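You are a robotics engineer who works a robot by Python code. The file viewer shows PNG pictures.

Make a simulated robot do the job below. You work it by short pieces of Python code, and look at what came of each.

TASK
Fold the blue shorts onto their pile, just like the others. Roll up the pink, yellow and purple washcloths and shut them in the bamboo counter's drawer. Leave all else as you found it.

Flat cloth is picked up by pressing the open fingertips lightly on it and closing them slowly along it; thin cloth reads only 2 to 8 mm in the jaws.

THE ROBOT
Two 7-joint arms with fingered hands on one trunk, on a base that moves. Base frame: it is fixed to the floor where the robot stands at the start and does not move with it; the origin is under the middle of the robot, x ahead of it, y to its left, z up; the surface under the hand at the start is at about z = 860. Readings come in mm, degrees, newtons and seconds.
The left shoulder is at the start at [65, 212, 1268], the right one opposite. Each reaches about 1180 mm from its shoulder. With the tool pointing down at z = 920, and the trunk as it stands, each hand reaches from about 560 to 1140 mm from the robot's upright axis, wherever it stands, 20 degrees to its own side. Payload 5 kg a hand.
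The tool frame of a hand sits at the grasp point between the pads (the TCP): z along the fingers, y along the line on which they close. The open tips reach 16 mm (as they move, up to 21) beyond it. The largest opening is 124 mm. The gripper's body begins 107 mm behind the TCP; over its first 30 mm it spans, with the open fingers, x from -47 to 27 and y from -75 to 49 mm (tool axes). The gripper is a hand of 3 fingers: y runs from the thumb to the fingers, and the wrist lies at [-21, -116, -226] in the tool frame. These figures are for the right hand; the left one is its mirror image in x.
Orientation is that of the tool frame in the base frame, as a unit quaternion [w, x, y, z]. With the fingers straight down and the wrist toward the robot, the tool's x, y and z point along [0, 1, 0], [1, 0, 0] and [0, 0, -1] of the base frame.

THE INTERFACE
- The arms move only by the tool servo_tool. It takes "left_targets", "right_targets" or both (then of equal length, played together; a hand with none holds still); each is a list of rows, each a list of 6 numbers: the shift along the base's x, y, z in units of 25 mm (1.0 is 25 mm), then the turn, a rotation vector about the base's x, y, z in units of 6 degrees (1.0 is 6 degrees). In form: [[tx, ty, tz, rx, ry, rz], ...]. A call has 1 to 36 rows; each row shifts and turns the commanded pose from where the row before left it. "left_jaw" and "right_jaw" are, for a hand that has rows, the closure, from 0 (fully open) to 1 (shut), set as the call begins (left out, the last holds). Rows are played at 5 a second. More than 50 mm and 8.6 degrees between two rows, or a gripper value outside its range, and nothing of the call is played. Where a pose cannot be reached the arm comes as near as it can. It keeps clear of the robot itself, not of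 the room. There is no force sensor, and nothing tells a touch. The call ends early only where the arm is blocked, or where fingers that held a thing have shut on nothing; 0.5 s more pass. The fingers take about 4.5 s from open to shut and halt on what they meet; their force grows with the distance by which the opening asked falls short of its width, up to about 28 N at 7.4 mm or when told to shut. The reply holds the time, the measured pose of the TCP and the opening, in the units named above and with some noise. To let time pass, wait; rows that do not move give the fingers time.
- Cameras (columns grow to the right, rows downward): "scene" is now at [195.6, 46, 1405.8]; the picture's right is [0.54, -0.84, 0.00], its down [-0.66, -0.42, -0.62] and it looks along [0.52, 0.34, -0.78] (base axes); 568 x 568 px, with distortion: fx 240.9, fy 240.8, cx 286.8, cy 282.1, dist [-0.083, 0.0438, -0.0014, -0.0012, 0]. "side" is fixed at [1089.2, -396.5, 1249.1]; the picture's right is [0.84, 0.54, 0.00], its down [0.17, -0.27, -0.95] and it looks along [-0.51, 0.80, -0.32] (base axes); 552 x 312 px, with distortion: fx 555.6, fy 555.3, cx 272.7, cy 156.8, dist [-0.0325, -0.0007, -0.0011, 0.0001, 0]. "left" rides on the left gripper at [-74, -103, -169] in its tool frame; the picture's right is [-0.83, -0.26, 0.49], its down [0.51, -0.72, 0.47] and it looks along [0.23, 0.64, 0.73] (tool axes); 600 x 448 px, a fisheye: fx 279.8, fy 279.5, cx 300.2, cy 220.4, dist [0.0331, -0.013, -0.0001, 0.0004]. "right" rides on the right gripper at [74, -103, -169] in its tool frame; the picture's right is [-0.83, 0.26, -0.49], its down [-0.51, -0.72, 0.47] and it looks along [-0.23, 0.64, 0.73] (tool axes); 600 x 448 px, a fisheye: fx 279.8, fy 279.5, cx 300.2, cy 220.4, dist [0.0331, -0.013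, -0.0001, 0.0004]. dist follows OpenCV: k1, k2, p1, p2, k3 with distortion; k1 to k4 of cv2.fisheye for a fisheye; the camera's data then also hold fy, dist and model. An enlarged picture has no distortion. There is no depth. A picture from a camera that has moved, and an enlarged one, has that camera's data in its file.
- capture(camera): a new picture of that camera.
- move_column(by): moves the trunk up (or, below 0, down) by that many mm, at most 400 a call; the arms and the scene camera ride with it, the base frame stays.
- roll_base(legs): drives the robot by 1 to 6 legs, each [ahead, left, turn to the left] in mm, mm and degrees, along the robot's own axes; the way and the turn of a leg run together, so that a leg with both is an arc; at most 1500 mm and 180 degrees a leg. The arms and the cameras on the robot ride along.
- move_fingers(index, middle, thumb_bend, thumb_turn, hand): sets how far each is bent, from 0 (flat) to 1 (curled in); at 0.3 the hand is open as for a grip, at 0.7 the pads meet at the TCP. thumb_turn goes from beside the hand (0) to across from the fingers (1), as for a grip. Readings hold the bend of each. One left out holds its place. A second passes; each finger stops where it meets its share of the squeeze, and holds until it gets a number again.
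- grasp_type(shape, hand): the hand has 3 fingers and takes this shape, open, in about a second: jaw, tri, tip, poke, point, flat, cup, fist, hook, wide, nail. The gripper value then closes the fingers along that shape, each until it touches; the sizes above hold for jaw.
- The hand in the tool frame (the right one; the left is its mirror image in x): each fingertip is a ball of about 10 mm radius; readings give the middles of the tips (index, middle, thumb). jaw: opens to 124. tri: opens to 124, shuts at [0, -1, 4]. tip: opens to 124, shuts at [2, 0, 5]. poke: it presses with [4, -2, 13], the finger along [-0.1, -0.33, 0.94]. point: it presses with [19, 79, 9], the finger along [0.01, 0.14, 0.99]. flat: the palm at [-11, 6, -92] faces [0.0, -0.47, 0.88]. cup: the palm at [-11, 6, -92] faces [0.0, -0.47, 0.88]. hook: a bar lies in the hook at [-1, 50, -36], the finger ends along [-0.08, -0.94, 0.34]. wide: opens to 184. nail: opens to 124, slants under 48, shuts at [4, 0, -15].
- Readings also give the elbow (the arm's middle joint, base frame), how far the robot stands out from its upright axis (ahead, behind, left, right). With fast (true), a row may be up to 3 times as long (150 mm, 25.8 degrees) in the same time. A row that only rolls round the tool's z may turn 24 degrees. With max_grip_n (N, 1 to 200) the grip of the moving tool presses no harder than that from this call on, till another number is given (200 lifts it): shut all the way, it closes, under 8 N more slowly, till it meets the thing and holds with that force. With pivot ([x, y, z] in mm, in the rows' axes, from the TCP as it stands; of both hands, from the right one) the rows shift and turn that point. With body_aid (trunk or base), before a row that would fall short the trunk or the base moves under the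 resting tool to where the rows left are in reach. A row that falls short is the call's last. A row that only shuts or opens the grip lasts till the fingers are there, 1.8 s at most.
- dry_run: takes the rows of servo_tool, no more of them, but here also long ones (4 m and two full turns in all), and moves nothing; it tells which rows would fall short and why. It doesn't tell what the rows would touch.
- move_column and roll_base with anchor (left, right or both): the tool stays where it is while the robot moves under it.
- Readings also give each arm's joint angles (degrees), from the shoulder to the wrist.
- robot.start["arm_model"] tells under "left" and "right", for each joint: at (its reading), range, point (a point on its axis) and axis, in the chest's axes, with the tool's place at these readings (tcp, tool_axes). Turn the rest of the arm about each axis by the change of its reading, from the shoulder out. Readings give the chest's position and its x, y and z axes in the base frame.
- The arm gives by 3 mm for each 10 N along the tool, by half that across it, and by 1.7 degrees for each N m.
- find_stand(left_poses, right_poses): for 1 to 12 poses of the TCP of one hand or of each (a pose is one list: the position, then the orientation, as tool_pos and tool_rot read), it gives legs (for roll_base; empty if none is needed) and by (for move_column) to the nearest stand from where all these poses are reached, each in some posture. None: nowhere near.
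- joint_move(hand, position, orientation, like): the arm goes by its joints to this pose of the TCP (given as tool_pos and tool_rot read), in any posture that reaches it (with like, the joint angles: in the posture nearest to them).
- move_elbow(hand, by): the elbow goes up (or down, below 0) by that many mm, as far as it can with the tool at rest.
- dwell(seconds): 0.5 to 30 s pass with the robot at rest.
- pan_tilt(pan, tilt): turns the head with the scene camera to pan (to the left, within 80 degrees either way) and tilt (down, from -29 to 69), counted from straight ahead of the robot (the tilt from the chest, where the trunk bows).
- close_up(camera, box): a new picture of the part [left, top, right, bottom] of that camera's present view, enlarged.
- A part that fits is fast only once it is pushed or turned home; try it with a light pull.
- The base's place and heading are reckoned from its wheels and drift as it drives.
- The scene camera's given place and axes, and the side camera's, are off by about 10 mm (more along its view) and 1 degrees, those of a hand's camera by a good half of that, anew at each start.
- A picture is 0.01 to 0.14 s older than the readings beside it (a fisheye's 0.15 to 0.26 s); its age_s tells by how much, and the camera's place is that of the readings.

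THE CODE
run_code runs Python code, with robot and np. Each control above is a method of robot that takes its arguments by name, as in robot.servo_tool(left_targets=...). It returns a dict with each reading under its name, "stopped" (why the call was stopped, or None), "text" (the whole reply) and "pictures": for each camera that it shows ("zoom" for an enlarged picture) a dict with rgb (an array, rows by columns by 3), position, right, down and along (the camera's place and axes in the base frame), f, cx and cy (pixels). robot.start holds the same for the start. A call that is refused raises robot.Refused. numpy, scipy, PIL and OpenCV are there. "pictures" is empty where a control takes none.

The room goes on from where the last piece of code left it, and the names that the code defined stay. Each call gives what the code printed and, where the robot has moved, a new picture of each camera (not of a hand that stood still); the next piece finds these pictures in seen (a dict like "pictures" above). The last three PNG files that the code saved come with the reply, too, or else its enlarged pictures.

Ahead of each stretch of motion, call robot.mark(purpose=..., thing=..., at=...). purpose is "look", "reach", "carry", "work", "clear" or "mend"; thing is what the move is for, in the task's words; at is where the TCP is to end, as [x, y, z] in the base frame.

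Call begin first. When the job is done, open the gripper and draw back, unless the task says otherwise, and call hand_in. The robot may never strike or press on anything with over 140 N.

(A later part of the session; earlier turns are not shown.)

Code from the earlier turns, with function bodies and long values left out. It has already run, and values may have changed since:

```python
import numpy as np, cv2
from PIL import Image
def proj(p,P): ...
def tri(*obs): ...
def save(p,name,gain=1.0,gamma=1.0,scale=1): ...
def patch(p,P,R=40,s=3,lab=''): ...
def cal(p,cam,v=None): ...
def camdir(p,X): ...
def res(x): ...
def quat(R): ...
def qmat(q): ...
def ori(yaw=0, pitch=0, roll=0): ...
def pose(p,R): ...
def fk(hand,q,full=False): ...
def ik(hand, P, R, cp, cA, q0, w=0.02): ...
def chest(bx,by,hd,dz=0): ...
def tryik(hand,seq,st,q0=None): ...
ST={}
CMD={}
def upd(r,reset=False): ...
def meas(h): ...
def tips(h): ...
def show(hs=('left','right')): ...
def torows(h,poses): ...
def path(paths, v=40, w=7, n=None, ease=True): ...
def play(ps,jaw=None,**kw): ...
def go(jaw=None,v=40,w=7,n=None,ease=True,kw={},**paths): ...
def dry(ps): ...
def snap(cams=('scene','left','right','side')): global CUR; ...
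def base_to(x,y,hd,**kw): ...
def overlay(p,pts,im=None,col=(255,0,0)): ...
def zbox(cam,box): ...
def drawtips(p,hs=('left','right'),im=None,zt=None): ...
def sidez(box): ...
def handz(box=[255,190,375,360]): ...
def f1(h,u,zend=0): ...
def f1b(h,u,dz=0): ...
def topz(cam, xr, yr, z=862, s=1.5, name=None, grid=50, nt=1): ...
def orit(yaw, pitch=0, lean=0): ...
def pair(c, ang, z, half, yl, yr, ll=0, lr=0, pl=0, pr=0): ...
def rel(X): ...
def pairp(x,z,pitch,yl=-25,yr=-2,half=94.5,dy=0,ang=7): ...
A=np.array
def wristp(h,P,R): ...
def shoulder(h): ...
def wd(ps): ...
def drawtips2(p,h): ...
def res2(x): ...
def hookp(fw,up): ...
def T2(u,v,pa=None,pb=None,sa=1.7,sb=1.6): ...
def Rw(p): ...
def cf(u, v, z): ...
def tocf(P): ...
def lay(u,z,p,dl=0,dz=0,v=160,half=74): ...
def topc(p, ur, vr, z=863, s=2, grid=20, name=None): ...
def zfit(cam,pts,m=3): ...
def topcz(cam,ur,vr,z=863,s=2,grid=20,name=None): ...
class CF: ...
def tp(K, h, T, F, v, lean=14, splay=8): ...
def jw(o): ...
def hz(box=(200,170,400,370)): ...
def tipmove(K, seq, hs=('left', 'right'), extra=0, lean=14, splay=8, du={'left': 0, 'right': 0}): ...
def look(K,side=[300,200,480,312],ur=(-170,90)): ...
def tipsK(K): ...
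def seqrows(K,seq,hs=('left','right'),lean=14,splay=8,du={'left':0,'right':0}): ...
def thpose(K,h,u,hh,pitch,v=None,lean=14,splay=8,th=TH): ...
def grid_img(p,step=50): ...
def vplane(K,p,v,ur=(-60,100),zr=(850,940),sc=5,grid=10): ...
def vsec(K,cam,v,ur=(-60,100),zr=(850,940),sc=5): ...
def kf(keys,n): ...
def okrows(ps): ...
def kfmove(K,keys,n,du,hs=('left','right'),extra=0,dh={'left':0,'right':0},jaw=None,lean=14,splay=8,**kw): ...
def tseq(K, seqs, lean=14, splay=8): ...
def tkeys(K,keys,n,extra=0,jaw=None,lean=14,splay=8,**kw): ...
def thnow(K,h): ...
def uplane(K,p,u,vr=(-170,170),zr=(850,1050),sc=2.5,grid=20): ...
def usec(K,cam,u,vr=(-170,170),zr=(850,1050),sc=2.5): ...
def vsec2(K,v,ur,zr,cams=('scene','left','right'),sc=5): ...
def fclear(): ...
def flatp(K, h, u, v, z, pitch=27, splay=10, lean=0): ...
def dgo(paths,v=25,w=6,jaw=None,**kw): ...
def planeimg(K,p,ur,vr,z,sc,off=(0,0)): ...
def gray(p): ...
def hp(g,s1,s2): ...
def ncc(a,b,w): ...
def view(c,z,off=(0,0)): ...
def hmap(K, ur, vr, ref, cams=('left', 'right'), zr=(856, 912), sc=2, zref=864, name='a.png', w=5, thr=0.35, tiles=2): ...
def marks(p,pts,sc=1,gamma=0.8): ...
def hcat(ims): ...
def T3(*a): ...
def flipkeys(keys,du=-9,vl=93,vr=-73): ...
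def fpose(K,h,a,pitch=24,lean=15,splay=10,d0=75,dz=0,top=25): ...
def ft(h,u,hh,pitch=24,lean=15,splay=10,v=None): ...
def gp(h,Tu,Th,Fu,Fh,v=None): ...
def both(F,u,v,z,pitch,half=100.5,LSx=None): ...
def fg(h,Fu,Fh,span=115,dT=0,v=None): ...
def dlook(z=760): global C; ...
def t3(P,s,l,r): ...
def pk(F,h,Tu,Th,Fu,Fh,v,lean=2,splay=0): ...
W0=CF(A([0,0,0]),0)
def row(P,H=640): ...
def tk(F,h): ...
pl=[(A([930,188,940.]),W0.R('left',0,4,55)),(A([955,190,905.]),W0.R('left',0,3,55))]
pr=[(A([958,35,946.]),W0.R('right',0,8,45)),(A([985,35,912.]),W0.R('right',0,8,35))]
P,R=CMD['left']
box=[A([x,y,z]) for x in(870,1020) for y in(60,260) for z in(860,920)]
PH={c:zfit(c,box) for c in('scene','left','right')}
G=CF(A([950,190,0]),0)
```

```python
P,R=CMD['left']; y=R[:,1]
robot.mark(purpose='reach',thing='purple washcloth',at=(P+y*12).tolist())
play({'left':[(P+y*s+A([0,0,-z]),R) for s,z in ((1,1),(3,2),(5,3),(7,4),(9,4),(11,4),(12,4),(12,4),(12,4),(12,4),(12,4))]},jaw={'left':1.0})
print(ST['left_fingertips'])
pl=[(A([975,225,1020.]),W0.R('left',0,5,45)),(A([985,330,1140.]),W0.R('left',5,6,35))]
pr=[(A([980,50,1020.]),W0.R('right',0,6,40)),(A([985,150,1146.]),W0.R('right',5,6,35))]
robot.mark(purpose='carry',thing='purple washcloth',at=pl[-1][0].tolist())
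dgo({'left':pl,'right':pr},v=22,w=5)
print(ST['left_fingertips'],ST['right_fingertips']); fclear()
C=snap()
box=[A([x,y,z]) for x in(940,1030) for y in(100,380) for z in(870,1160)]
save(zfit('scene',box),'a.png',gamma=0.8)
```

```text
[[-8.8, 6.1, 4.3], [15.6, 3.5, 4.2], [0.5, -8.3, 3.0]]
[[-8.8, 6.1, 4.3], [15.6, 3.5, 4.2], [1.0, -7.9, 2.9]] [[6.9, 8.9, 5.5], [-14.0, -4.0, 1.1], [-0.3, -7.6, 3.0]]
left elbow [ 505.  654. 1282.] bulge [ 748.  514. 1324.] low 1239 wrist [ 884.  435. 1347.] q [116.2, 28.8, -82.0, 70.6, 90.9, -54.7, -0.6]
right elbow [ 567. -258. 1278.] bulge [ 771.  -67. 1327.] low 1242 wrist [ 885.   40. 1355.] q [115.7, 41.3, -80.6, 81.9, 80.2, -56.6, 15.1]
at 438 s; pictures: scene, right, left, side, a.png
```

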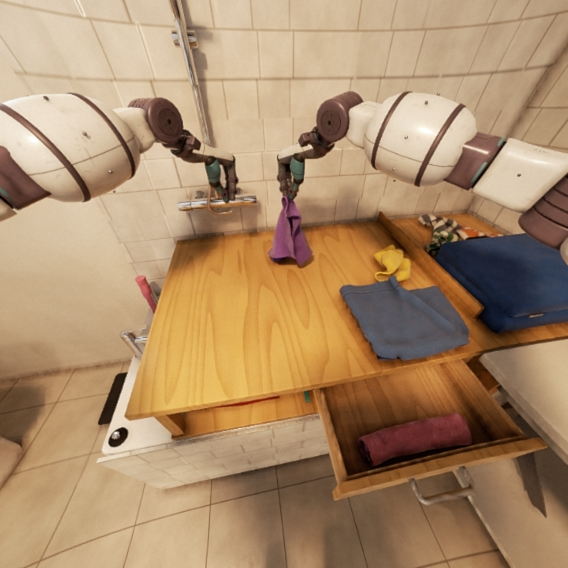

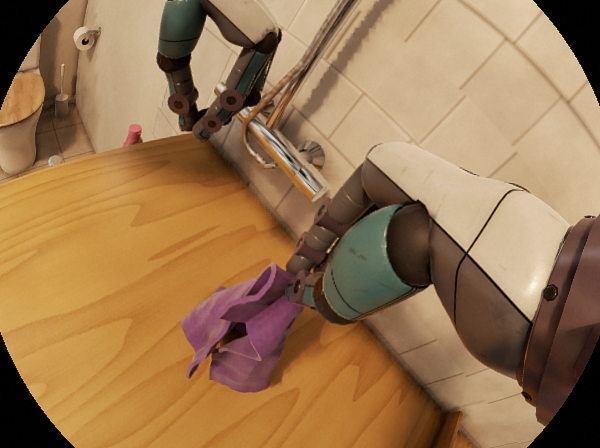

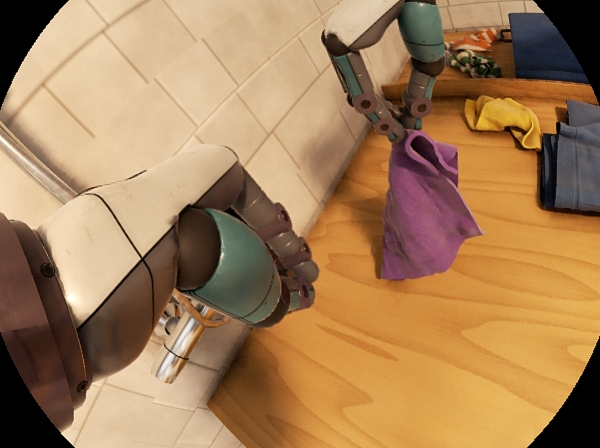

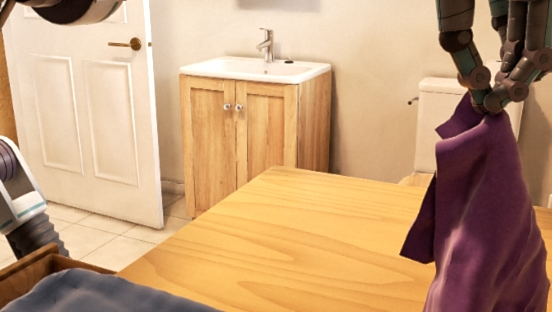

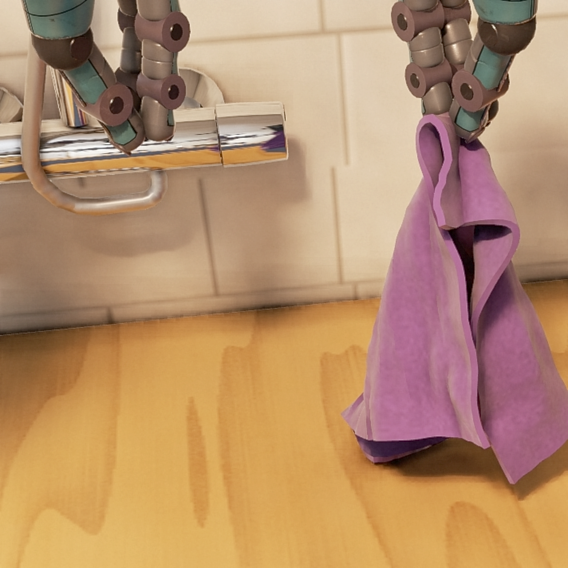

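```python
C=snap()
box=[A([x,y,z]) for x in(890,1040) for y in(70,240) for z in(860,1060)]
PH={c:zfit(c,box) for c in('scene','left','right')}
Image.fromarray((255*(row(PH,560)/255.)**0.75).astype(np.uint8)).save('b.png')
save(zbox('side',[380,100,552,312]),'a.png',gamma=0.6)
```

```text
at 439 s; pictures: b.png, a.png
```

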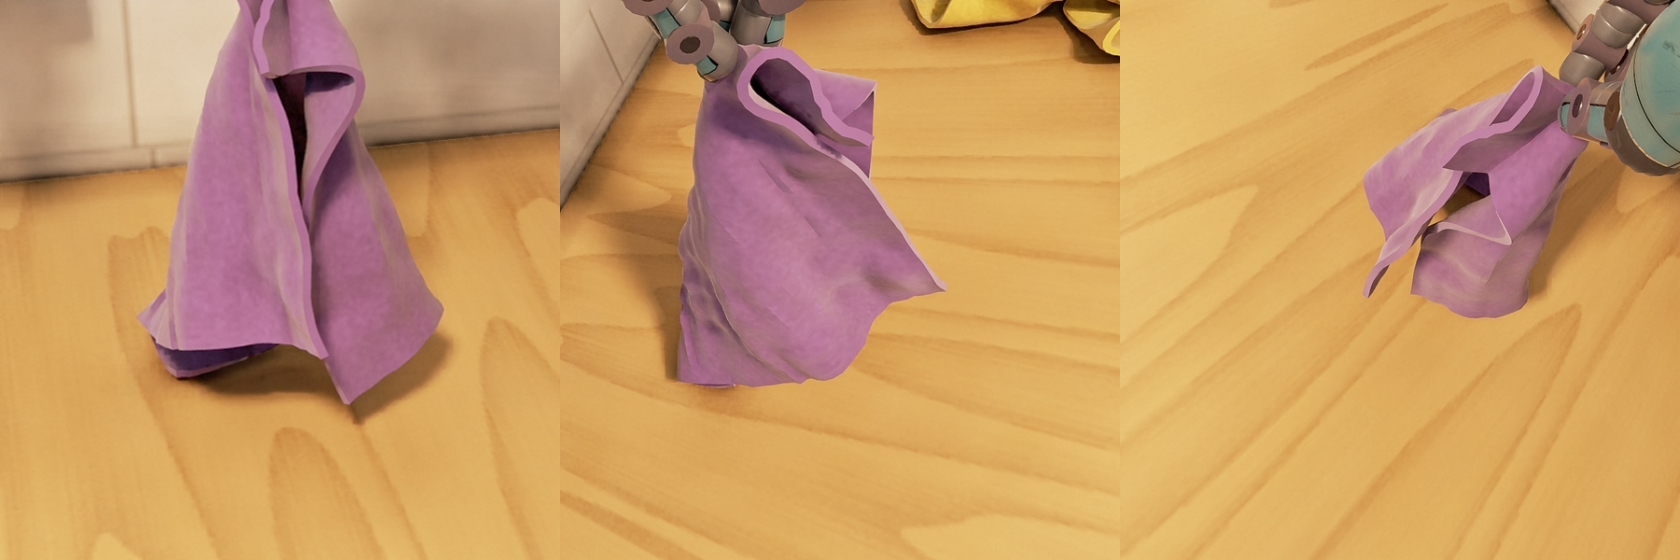

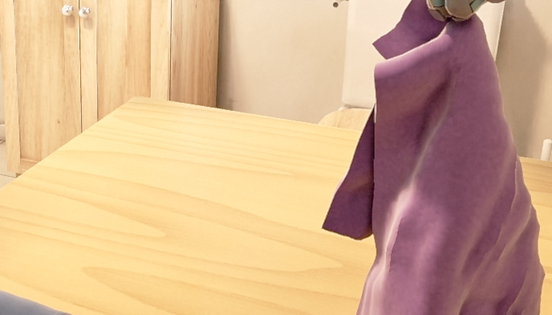

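```python
Fc,e=t3(PH,(326,357),(945,290),(1368,297)); print('F',Fc,e)
print('B',t3(PH,(347,402),None,(1411,293)))
print('Bfold',t3(PH,(441,310),None,(1525,305)))
print('flapR',t3(PH,(360,78),(875,81),(1509,243)))
print('Atip',t3(PH,(265,73),(872,141),(1443,167)))
ps_=zbox('side',[380,100,552,312]); print(ps_['rgb'].shape)
X,e=tri((PH['left'],((945-560)*600/560,290*600/560)),(PH['right'],((1368-1120)*600/560,297*600/560)),(ps_,(323,226))); print(X,e)
X,e=tri((PH['left'],((945-560)*600/560,290*600/560)),(ps_,(323,226)),(PH['scene'],(326*568/560,357*568/560))); print(X,e)
FF=CF(A([Fc[0],Fc[1],0]),0)
Image.fromarray(np.hstack([vsec(FF,c,0,(-40,110),(940,1150),sc=3) for c in('left','side')])).save('a.png')
Image.fromarray(np.hstack([FF.top(c,ur=(-40,110),vr=(-80,80),z=Fc[2],sc=3.2) for c in('right','scene')])).save('b.png')
```

```text
F [914. 132. 949.] [1.3 4.1 3. ]
B (array([954., 116., 891.]), array([0.6, 0.6]))
Bfold (array([1018.,   57.,  903.]), array([1.3, 1.3]))
flapR (array([ 947.,  114., 1081.]), array([1.2, 2.1, 2.5]))
Atip (array([ 932.,  159., 1092.]), array([0.5, 3.6, 3.4]))
(315, 552, 3)
[911.7 135.5 957.8] [4.9, 5.4, 2.2]
[909.1 136.6 956.1] [2.4, 3.1, 4.1]
at 439 s; pictures: a.png, b.png
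```

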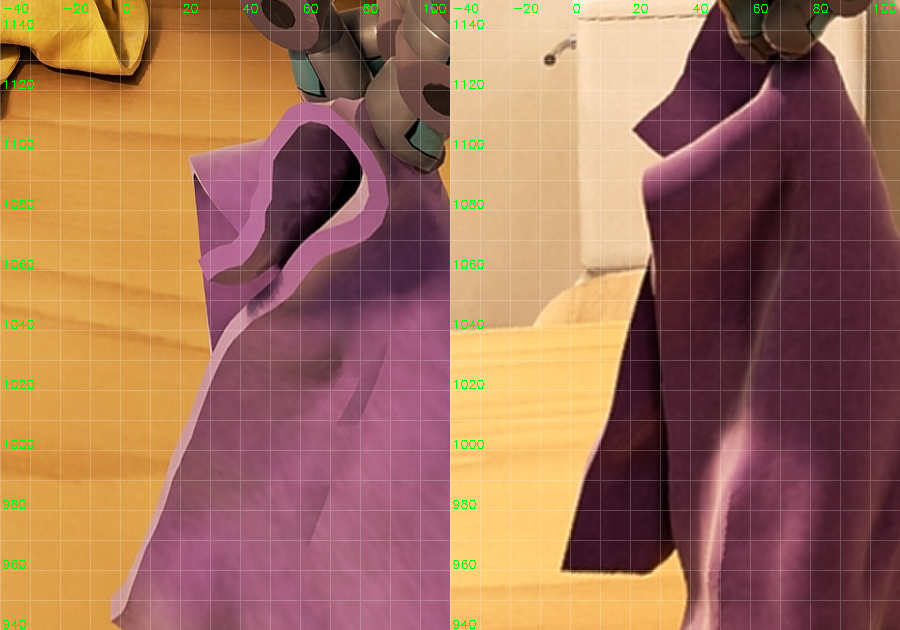

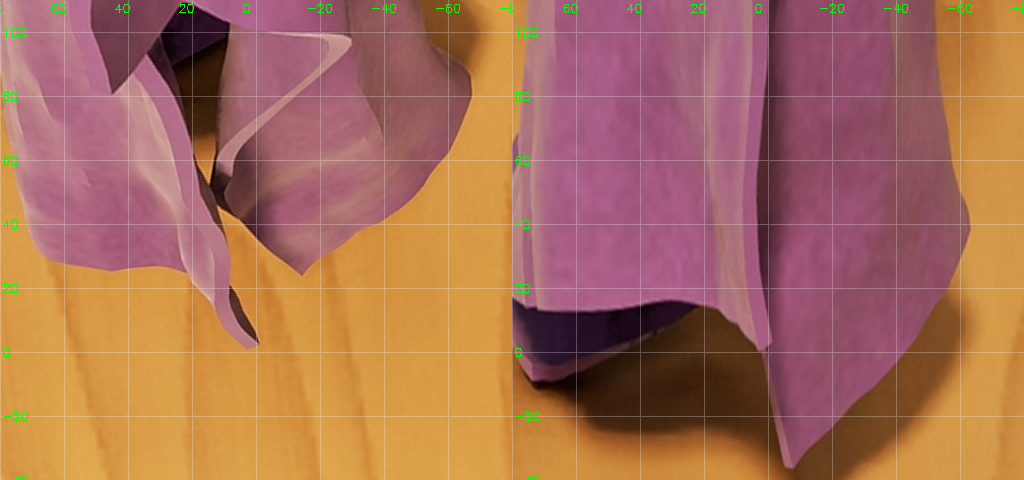

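```python
RF=W0.R('left',0,0,0); RF=CF(A([0,0,0]),-57).R('left',0,-48,0); print(np.round(RF,2))
PFin=A([932,145,970.])-RF@A([0,0,4.5])
pre=PFin-RF[:,2]*45
pl=[(A([900,260,1080.]),CF(A([0,0,0]),-48).R('left',2,-22,0)),(pre,RF)]
robot.mark(purpose='reach',thing='purple washcloth',at=PFin.tolist())
dgo({'left':pl},v=25,w=6,jaw={'left':jw(32)})
show(); fclear(); C=snap()
box=[A([x,y,z]) for x in(870,970) for y in(90,190) for z in(930,1030)]
PH={c:zfit(c,box) for c in('scene','left','right')}
for c in PH:
    im=PH[c]['rgb'].copy()
    for X,col in ((PFin+RF@A([0,0,4.5]),(0,255,0)),(A([911,135,952.]),(0,255,255))):
        uv=np.ravel(proj(PH[c],X)); cv2.circle(im,(int(uv[0]),int(uv[1])),4,col,-1)
    PH[c]=dict(PH[c],rgb=im)
Image.fromarray((255*(row(PH,560)/255.)**0.75).astype(np.uint8)).save('b.png')
```

```text
[[ 0.56  0.54  0.62]
 [ 0.36 -0.84  0.4 ]
 [ 0.74  0.   -0.67]]
t 442.2 stopped None base [58.7, 182.8, 7.5] chest [105.9, 189.1, 1275.3]
left [ 900.7  125.2 1002. ] err [-0.45  0.23 -1.12] rot err [-0.23  0.15  0.26] open 32.3 bend [0.6, 0.6, 0.6, 1.0] 
   tips [[-9.0, 25.0, 4.8], [14.6, 26.1, 5.2], [-0.1, -27.1, 4.2]] world [[912.3, 102.9, 992.2], [926.4, 110.9, 1009.4], [888.4, 149.5, 999.1]] 
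   q [114.9, 14.2, -101.9, 95.3, 29.9, -59.7, 23.7] elbow [555.0, 544.1, 1261.0]
right [ 987.   146.8 1146.5] err [ 2.  -3.2  0.5] rot err [-0.49 -0.08  0.04] open 0.0 bend [0.7, 0.73, 0.71, 1.0] 
   tips [[6.9, 8.9, 5.5], [-14.0, -4.0, 1.1], [-0.3, -7.6, 3.0]] world [[990.7, 158.0, 1142.4], [992.0, 133.2, 1144.5], [981.3, 142.5, 1142.5]] 
   q [116.2, 41.4, -81.6, 81.9, 80.7, -56.0, 15.1] elbow [567.0, -258.0, 1281.8]
left elbow [ 555.  544. 1261.] bulge [ 653.  284. 1202.] low 1116 wrist [ 709.  138. 1169.] q [114.9, 14.2, -101.9, 95.3, 29.9, -59.7, 23.7]
right elbow [ 567. -258. 1282.] bulge [ 771.  -66. 1329.] low 1244 wrist [ 885.   42. 1355.] q [116.2, 41.4, -81.6, 81.9, 80.7, -56.0, 15.1]
at 443 s; pictures: scene, left, side, b.png
```

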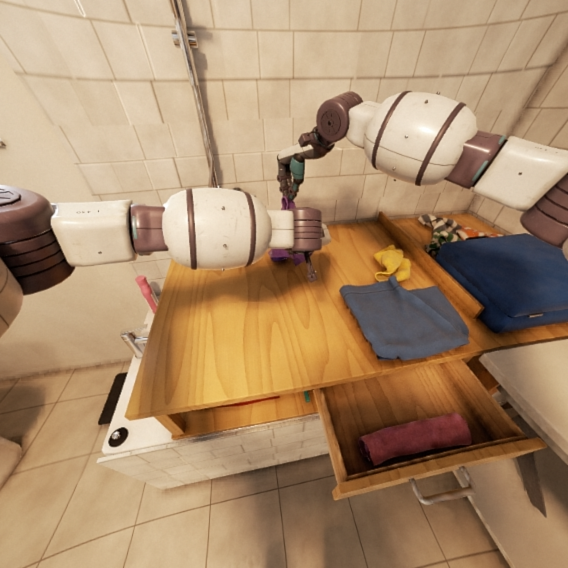

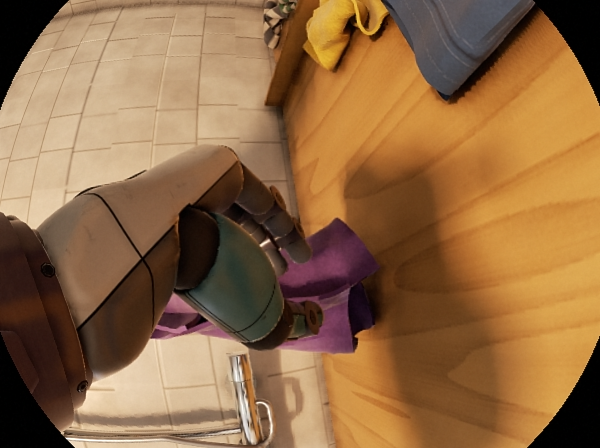

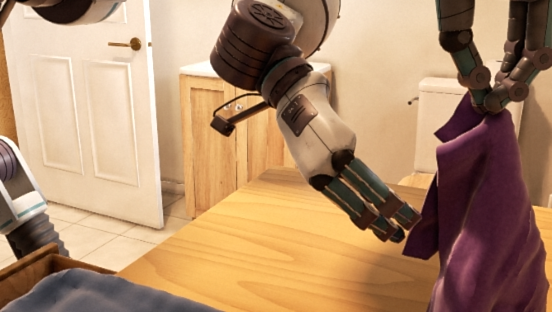

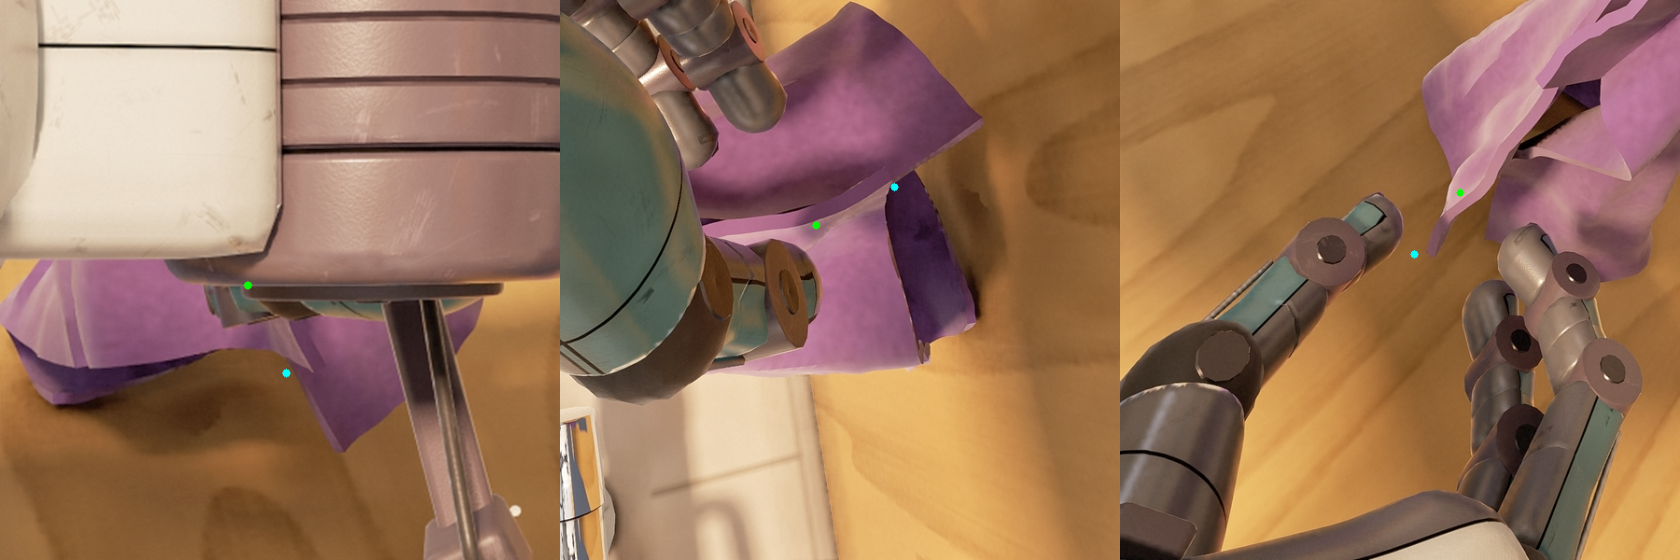

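```python
Pg=PFin+A([0,-1.5,0])-RF[:,2]*1
go(left=[(Pg,RF)],v=10,jaw={'left':jw(20)})
C=snap()
PH={c:zfit(c,box) for c in('left','right')}; PH['side']=zbox('side',[370,190,470,290])
Image.fromarray((255*(row(PH,500)/255.)**0.7).astype(np.uint8)).save('b.png'); print(ST['left_opening'])
```

```text
19.4
at 448 s; pictures: scene, left, side, b.png
```

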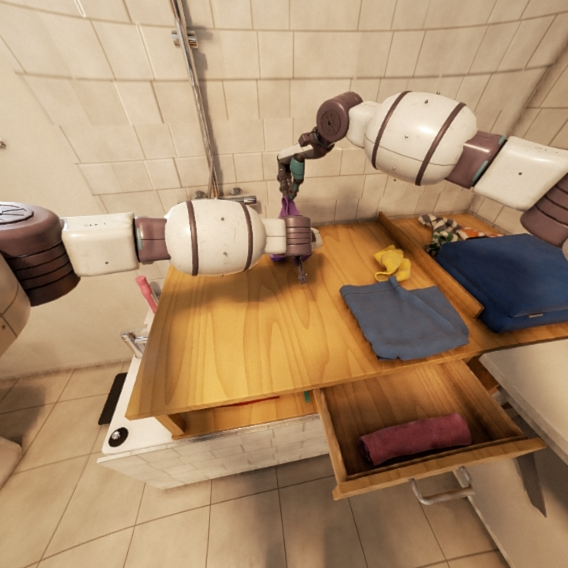

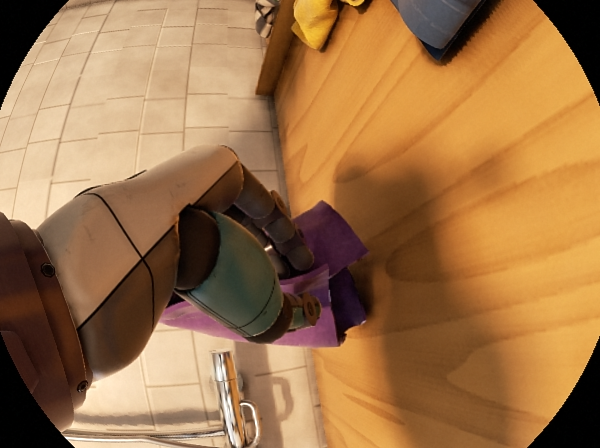

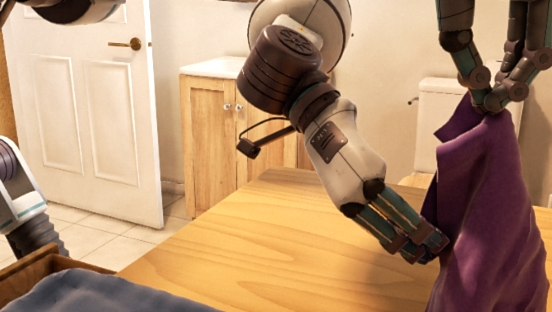

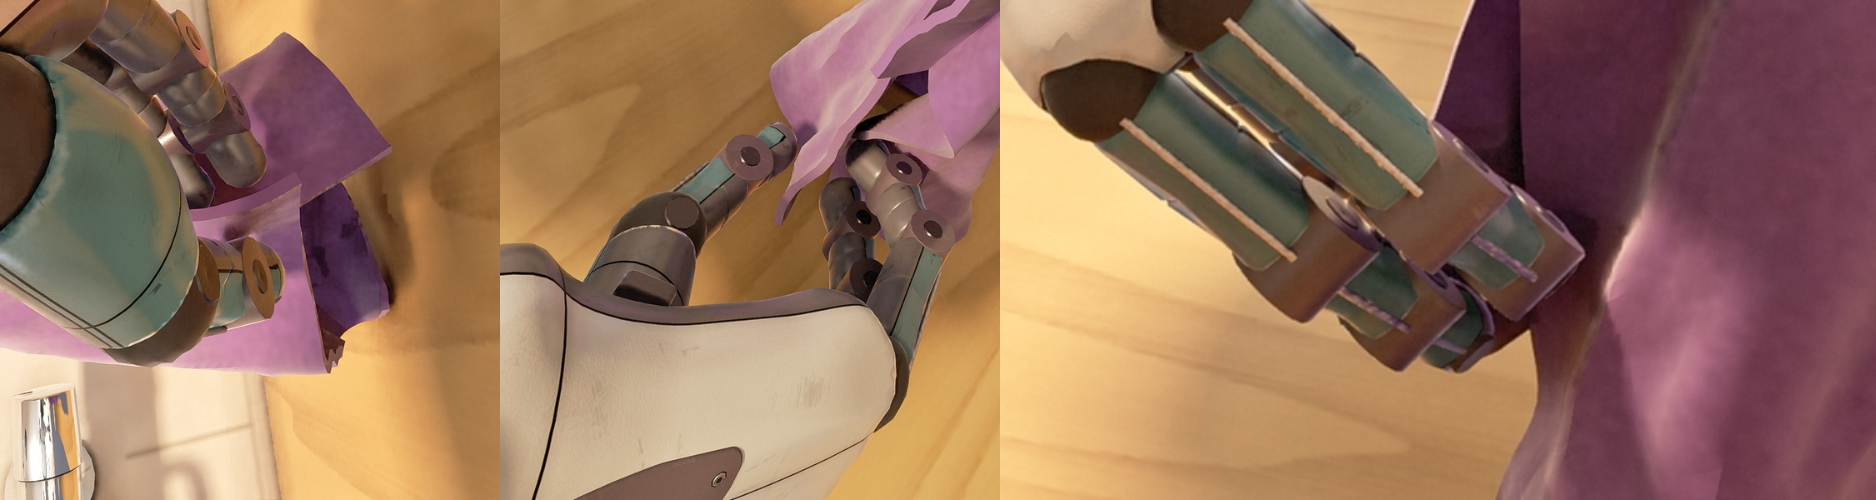

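```python
P,R=CMD['left']
play({'left':[(P,R)]*6},jaw={'left':1.0}); print(ST['left_fingertips'])
robot.mark(purpose='carry',thing='purple washcloth',at=[985,330,1140])
dgo({'left':[(P+A([-15,35,30.]),CF(A([0,0,0]),-52).R('left',0,-36,0))]},v=14,w=5); print(ST['left_fingertips'])
C=snap()
box2=[A([x,y,z]) for x in(870,1000) for y in(90,220) for z in(900,1100)]
PH={c:zfit(c,box2) for c in('left','right')}
Image.fromarray((255*(row(PH,560)/255.)**0.7).astype(np.uint8)).save('b.png')
```

```text
[[-7.6, 7.8, 6.1], [16.7, 5.2, 5.7], [1.0, -12.9, 5.4]]
[[-7.6, 7.8, 6.1], [16.7, 5.2, 5.7], [1.0, -12.9, 5.4]]
at 453 s; pictures: scene, left, side, b.png
```

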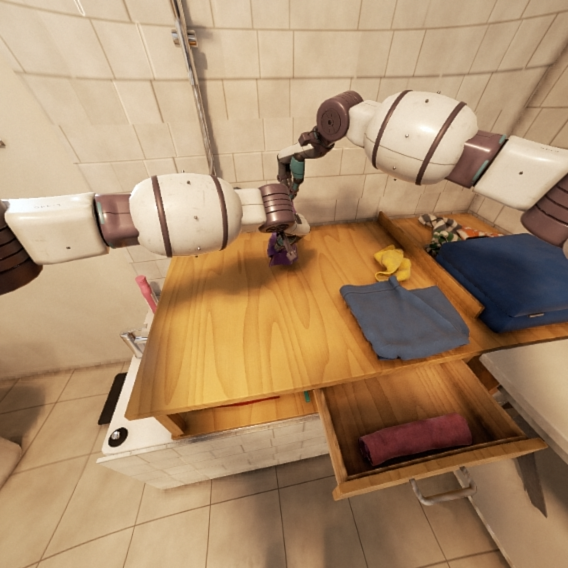

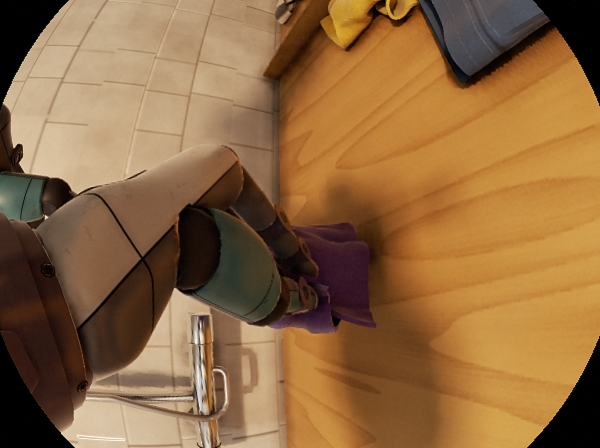

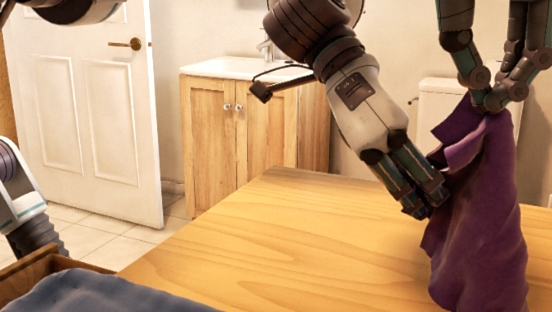

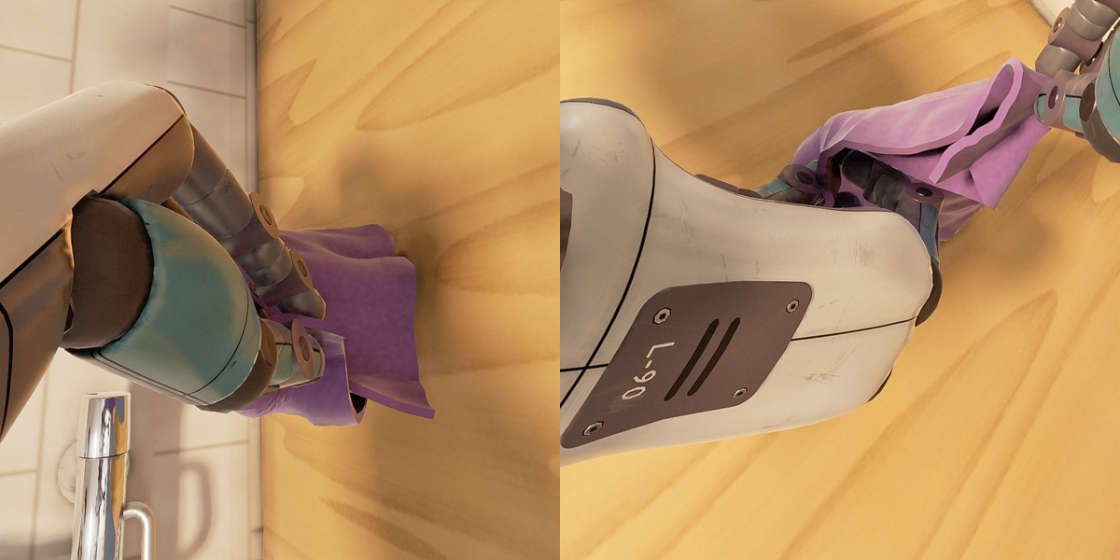

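```python
pl=[(A([870,275,1070.]),CF(A([0,0,0]),-58).R('left',0,-15,0)),(A([790,375,1135.]),CF(A([0,0,0]),-62).R('left',0,0,0))]
pr=[(A([915,170,1150.]),W0.R('right',3,5,42)),(A([785,208,1141.]),W0.R('right',0,4,50))]
robot.mark(purpose='carry',thing='purple washcloth',at=pl[-1][0].tolist())
dgo({'left':pl,'right':pr},v=20,w=5)
print(ST['left_fingertips'],ST['right_fingertips']); fclear()
C=snap()
box=[A([x,y,z]) for x in(750,830) for y in(140,440) for z in(870,1160)]
save(zfit('scene',box),'a.png',gamma=0.8)
```

```text
[[-7.6, 7.8, 6.1], [16.7, 5.2, 5.7], [1.0, -12.9, 5.4]] [[11.1, 5.5, 5.0], [-17.6, 5.8, 4.8], [-0.8, -6.9, 0.5]]
left elbow [ 413.  761. 1296.] bulge [ 632.  585. 1337.] low 1252 wrist [ 755.  486. 1361.] q [118.9, 45.6, -84.5, 95.9, 106.2, -63.5, -20.5]
right elbow [ 537. -304. 1284.] bulge [ 660.  -53. 1333.] low 1248 wrist [ 729.   88. 1360.] q [116.7, 47.9, -80.9, 108.7, 83.1, -61.4, 21.6]
at 458 s; pictures: scene, right, left, side, a.png
```

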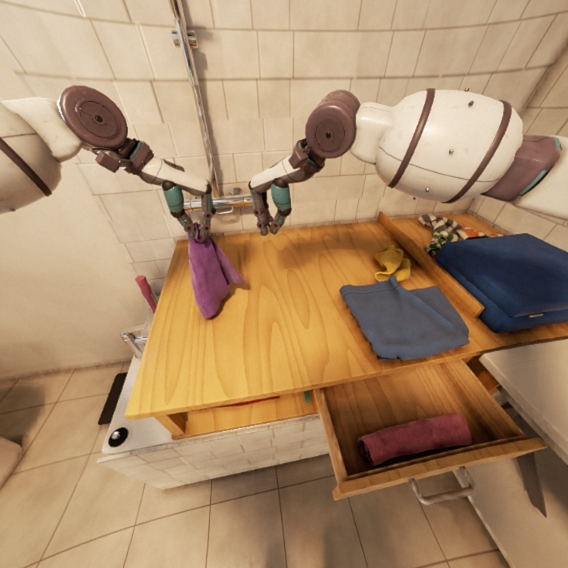

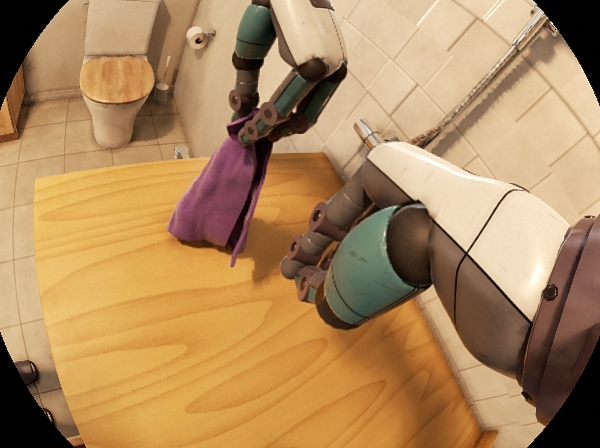

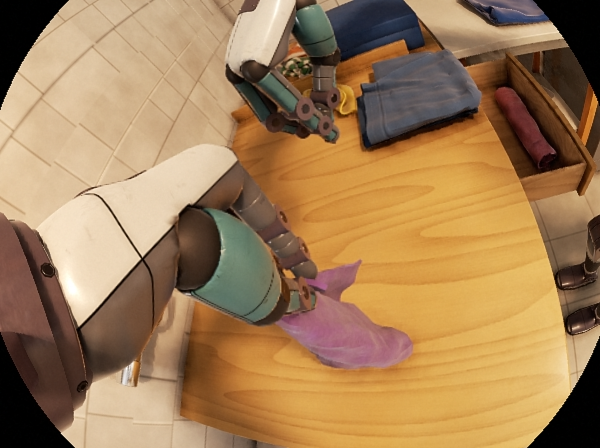

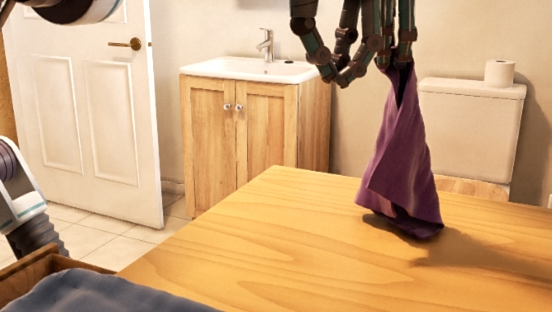

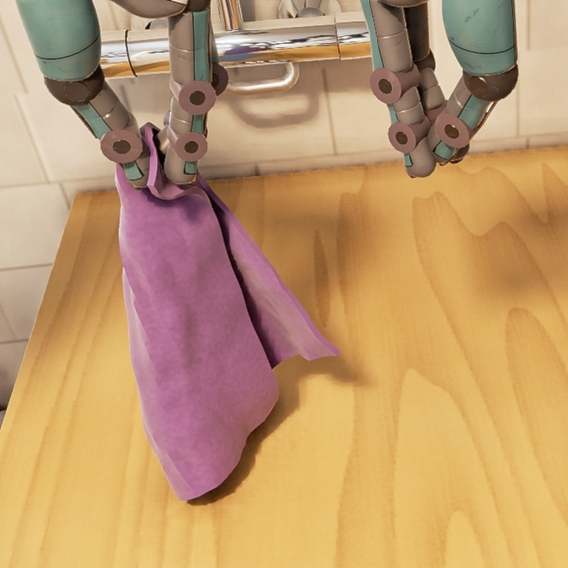

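```python
C=snap()
box=[A([x,y,z]) for x in(720,860) for y in(270,420) for z in(860,1080)]
PH={c:zfit(c,box) for c in('scene','left','right')}
Image.fromarray((255*(row(PH,560)/255.)**0.75).astype(np.uint8)).save('b.png')
ps_=zbox('side',[330,50,470,250]); save(ps_,'a.png',gamma=0.6,scale=2); print(ps_['rgb'].shape)
```

```text
(315, 552, 3)
at 462 s; pictures: b.png, a.png
```

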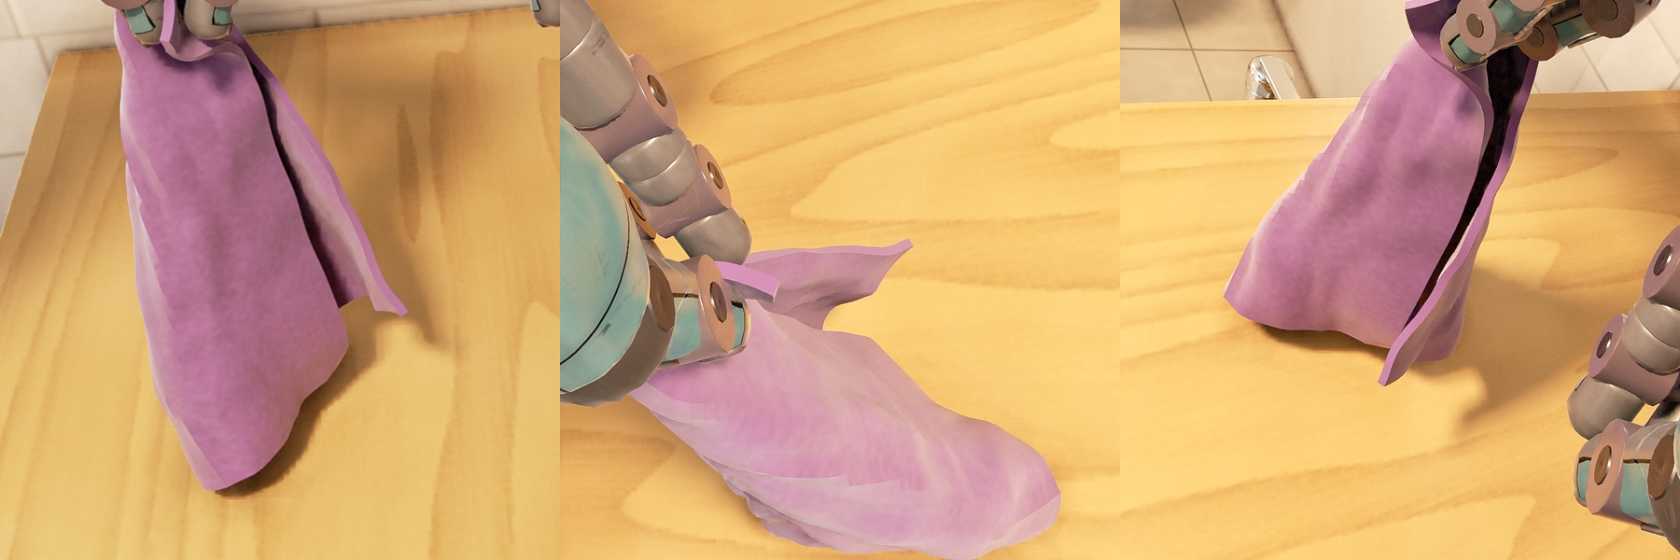

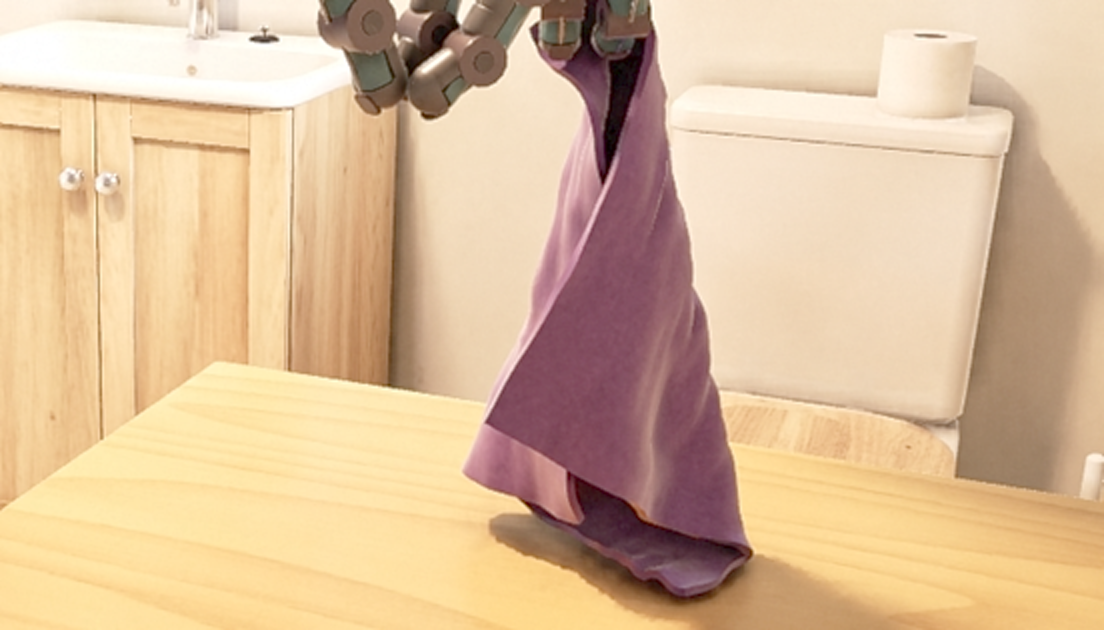

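```python
def ob(P,s=None,l=None,r=None):
    o=[]
    if s: o.append((P['scene'],(s[0]*568/560,s[1]*568/560)))
    if l: o.append((P['left'],((l[0]-560)*600/560,l[1]*600/560)))
    if r: o.append((P['right'],((r[0]-1120)*600/560,r[1]*600/560)))
    return o
X,e=tri(*ob(PH,(404,315),(911,243),(1383,384))); print(X,e)
X2,e=tri(*ob(PH,None,(911,243),(1383,384))); print(X2,e)
X3,e=tri(*(ob(PH,(404,315),(911,243),(1383,384))+[(ps_,(243.5,211.5))])); print(X3,e)
FF=CF(A([X[0],X[1],0]),0)
Image.fromarray(np.hstack([FF.top(c,ur=(-40,110),vr=(-40,110),z=X[2],sc=3.2) for c in('left','right','scene')])).save('b.png')
```

```text
[787.3 306.2 951.6] [0.3, 3.7, 3.9]
[787.2 306.2 952.2] [3.8, 3.8]
[784.4 305.7 955.8] [1.5, 3.1, 5.4, 2.6]
at 462 s; pictures: b.png
```

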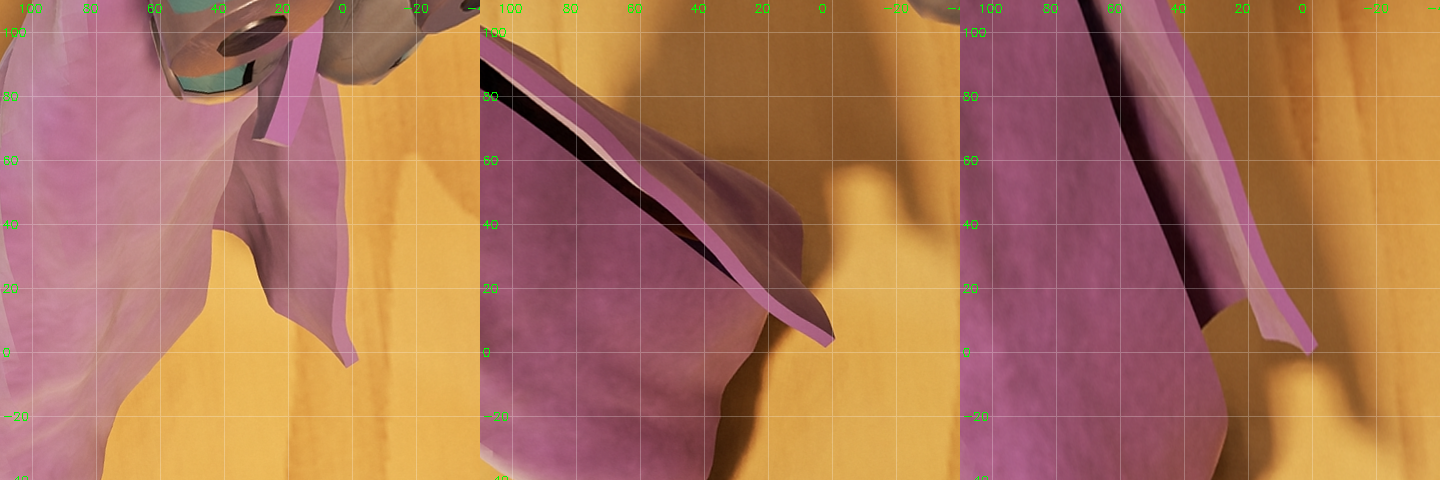

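```python
RF=CF(A([0,0,0]),-22).R('right',0,44,0)
Tg=A([803,330,964.]); PFin=Tg-RF@A([0,0,4.5])-A([2,-3.5,0.5])
pre=PFin-RF[:,2]*48
pr=[(A([775,225,1075.]),W0.R('right',0,22,12)),(pre,RF)]
robot.mark(purpose='mend',thing='purple washcloth',at=PFin.tolist())
dgo({'right':pr},v=25,w=7,jaw={'right':jw(28)})
fclear(); C=snap()
box=[A([x,y,z]) for x in(750,850) for y in(270,370) for z in(930,1020)]
PH={c:zfit(c,box) for c in('scene','left','right')}
for c in PH:
    im=PH[c]['rgb'].copy()
    for X,col in ((Tg,(0,255,0)),(A([787,306,952.]),(0,255,255))):
        uv=np.ravel(proj(PH[c],X)); cv2.circle(im,(int(uv[0]),int(uv[1])),4,col,-1)
    PH[c]=dict(PH[c],rgb=im)
Image.fromarray((255*(row(PH,560)/255.)**0.75).astype(np.uint8)).save('b.png'); print(ST['right_opening'],ST['right_fingertips'])
```

```text
left elbow [ 413.  761. 1298.] bulge [ 632.  585. 1338.] low 1253 wrist [ 755.  486. 1361.] q [119.5, 45.6, -85.1, 95.9, 106.6, -63.2, -20.6]
right elbow [ 542. -255. 1117.] bulge [ 591.   23. 1139.] low 1054 wrist [ 619.  180. 1151.] q [91.2, 40.5, -78.0, 120.4, 22.7, -72.3, 127.3]
25.8 [[9.6, 23.1, 5.0], [-15.7, 23.3, 5.3], [0.6, -24.7, 3.6]]
at 465 s; pictures: scene, right, side, b.png
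```

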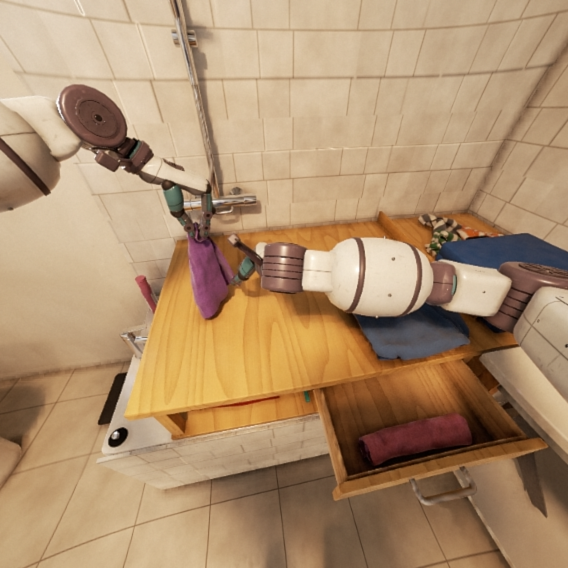

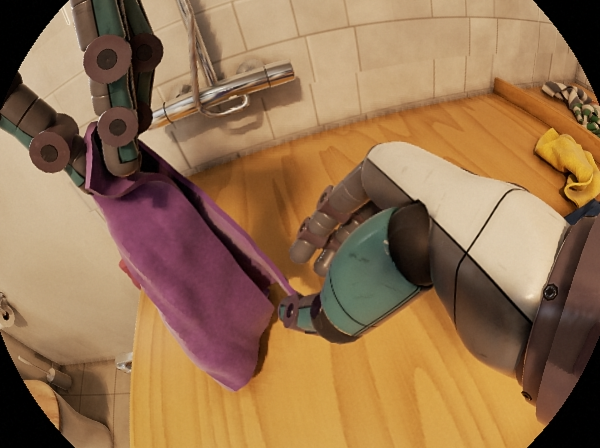

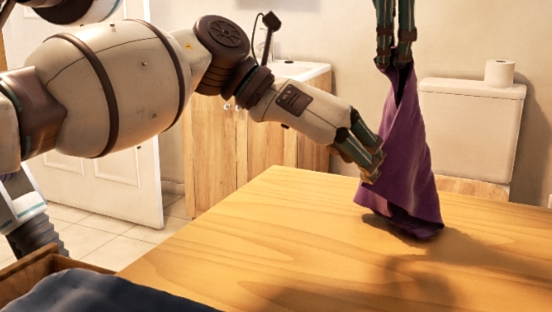

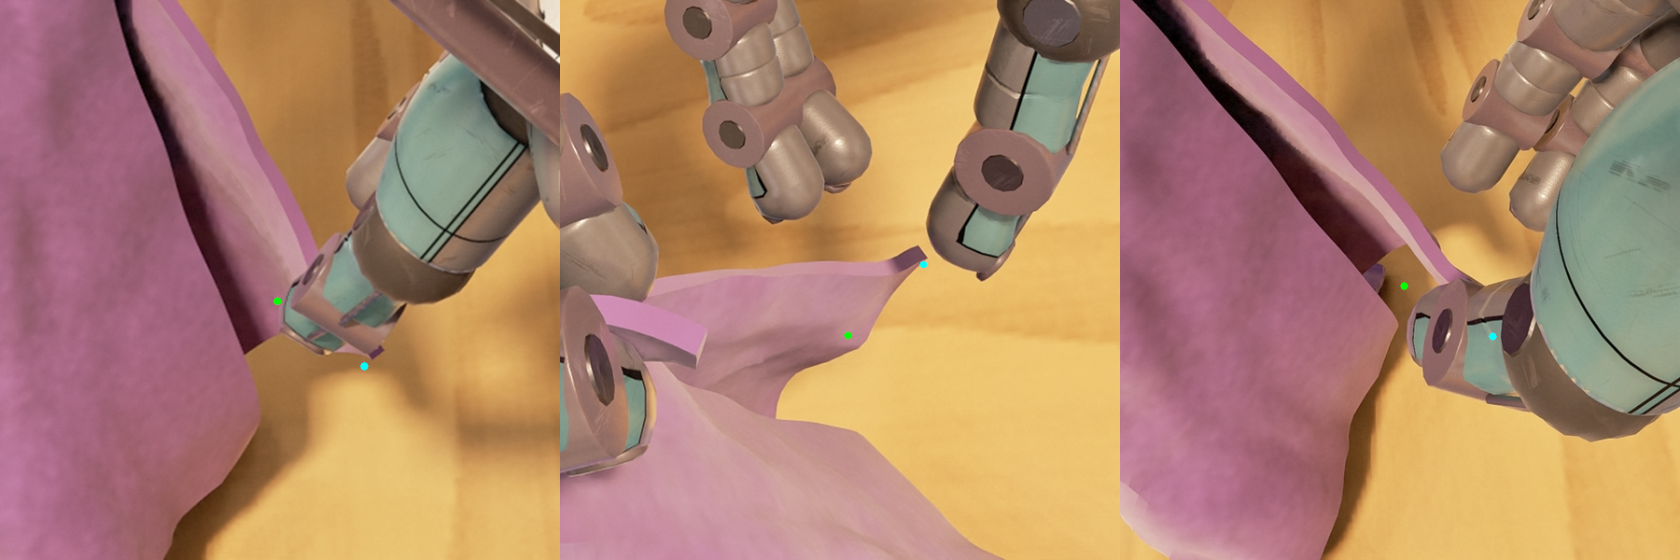

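```python
Pg=PFin+RF[:,1]*9+A([0,0,4.])
go(right=[(Pg-RF[:,2]*28,RF),(Pg,RF)],v=12)
C=snap()
PH={c:zfit(c,box) for c in('scene','left','right')}
Image.fromarray((255*(row(PH,560)/255.)**0.75).astype(np.uint8)).save('b.png'); save(zbox('side',[340,140,440,230]),'a.png',gamma=0.6,scale=1.5)
```

```text
at 467 s; pictures: scene, right, side, b.png, a.png
```

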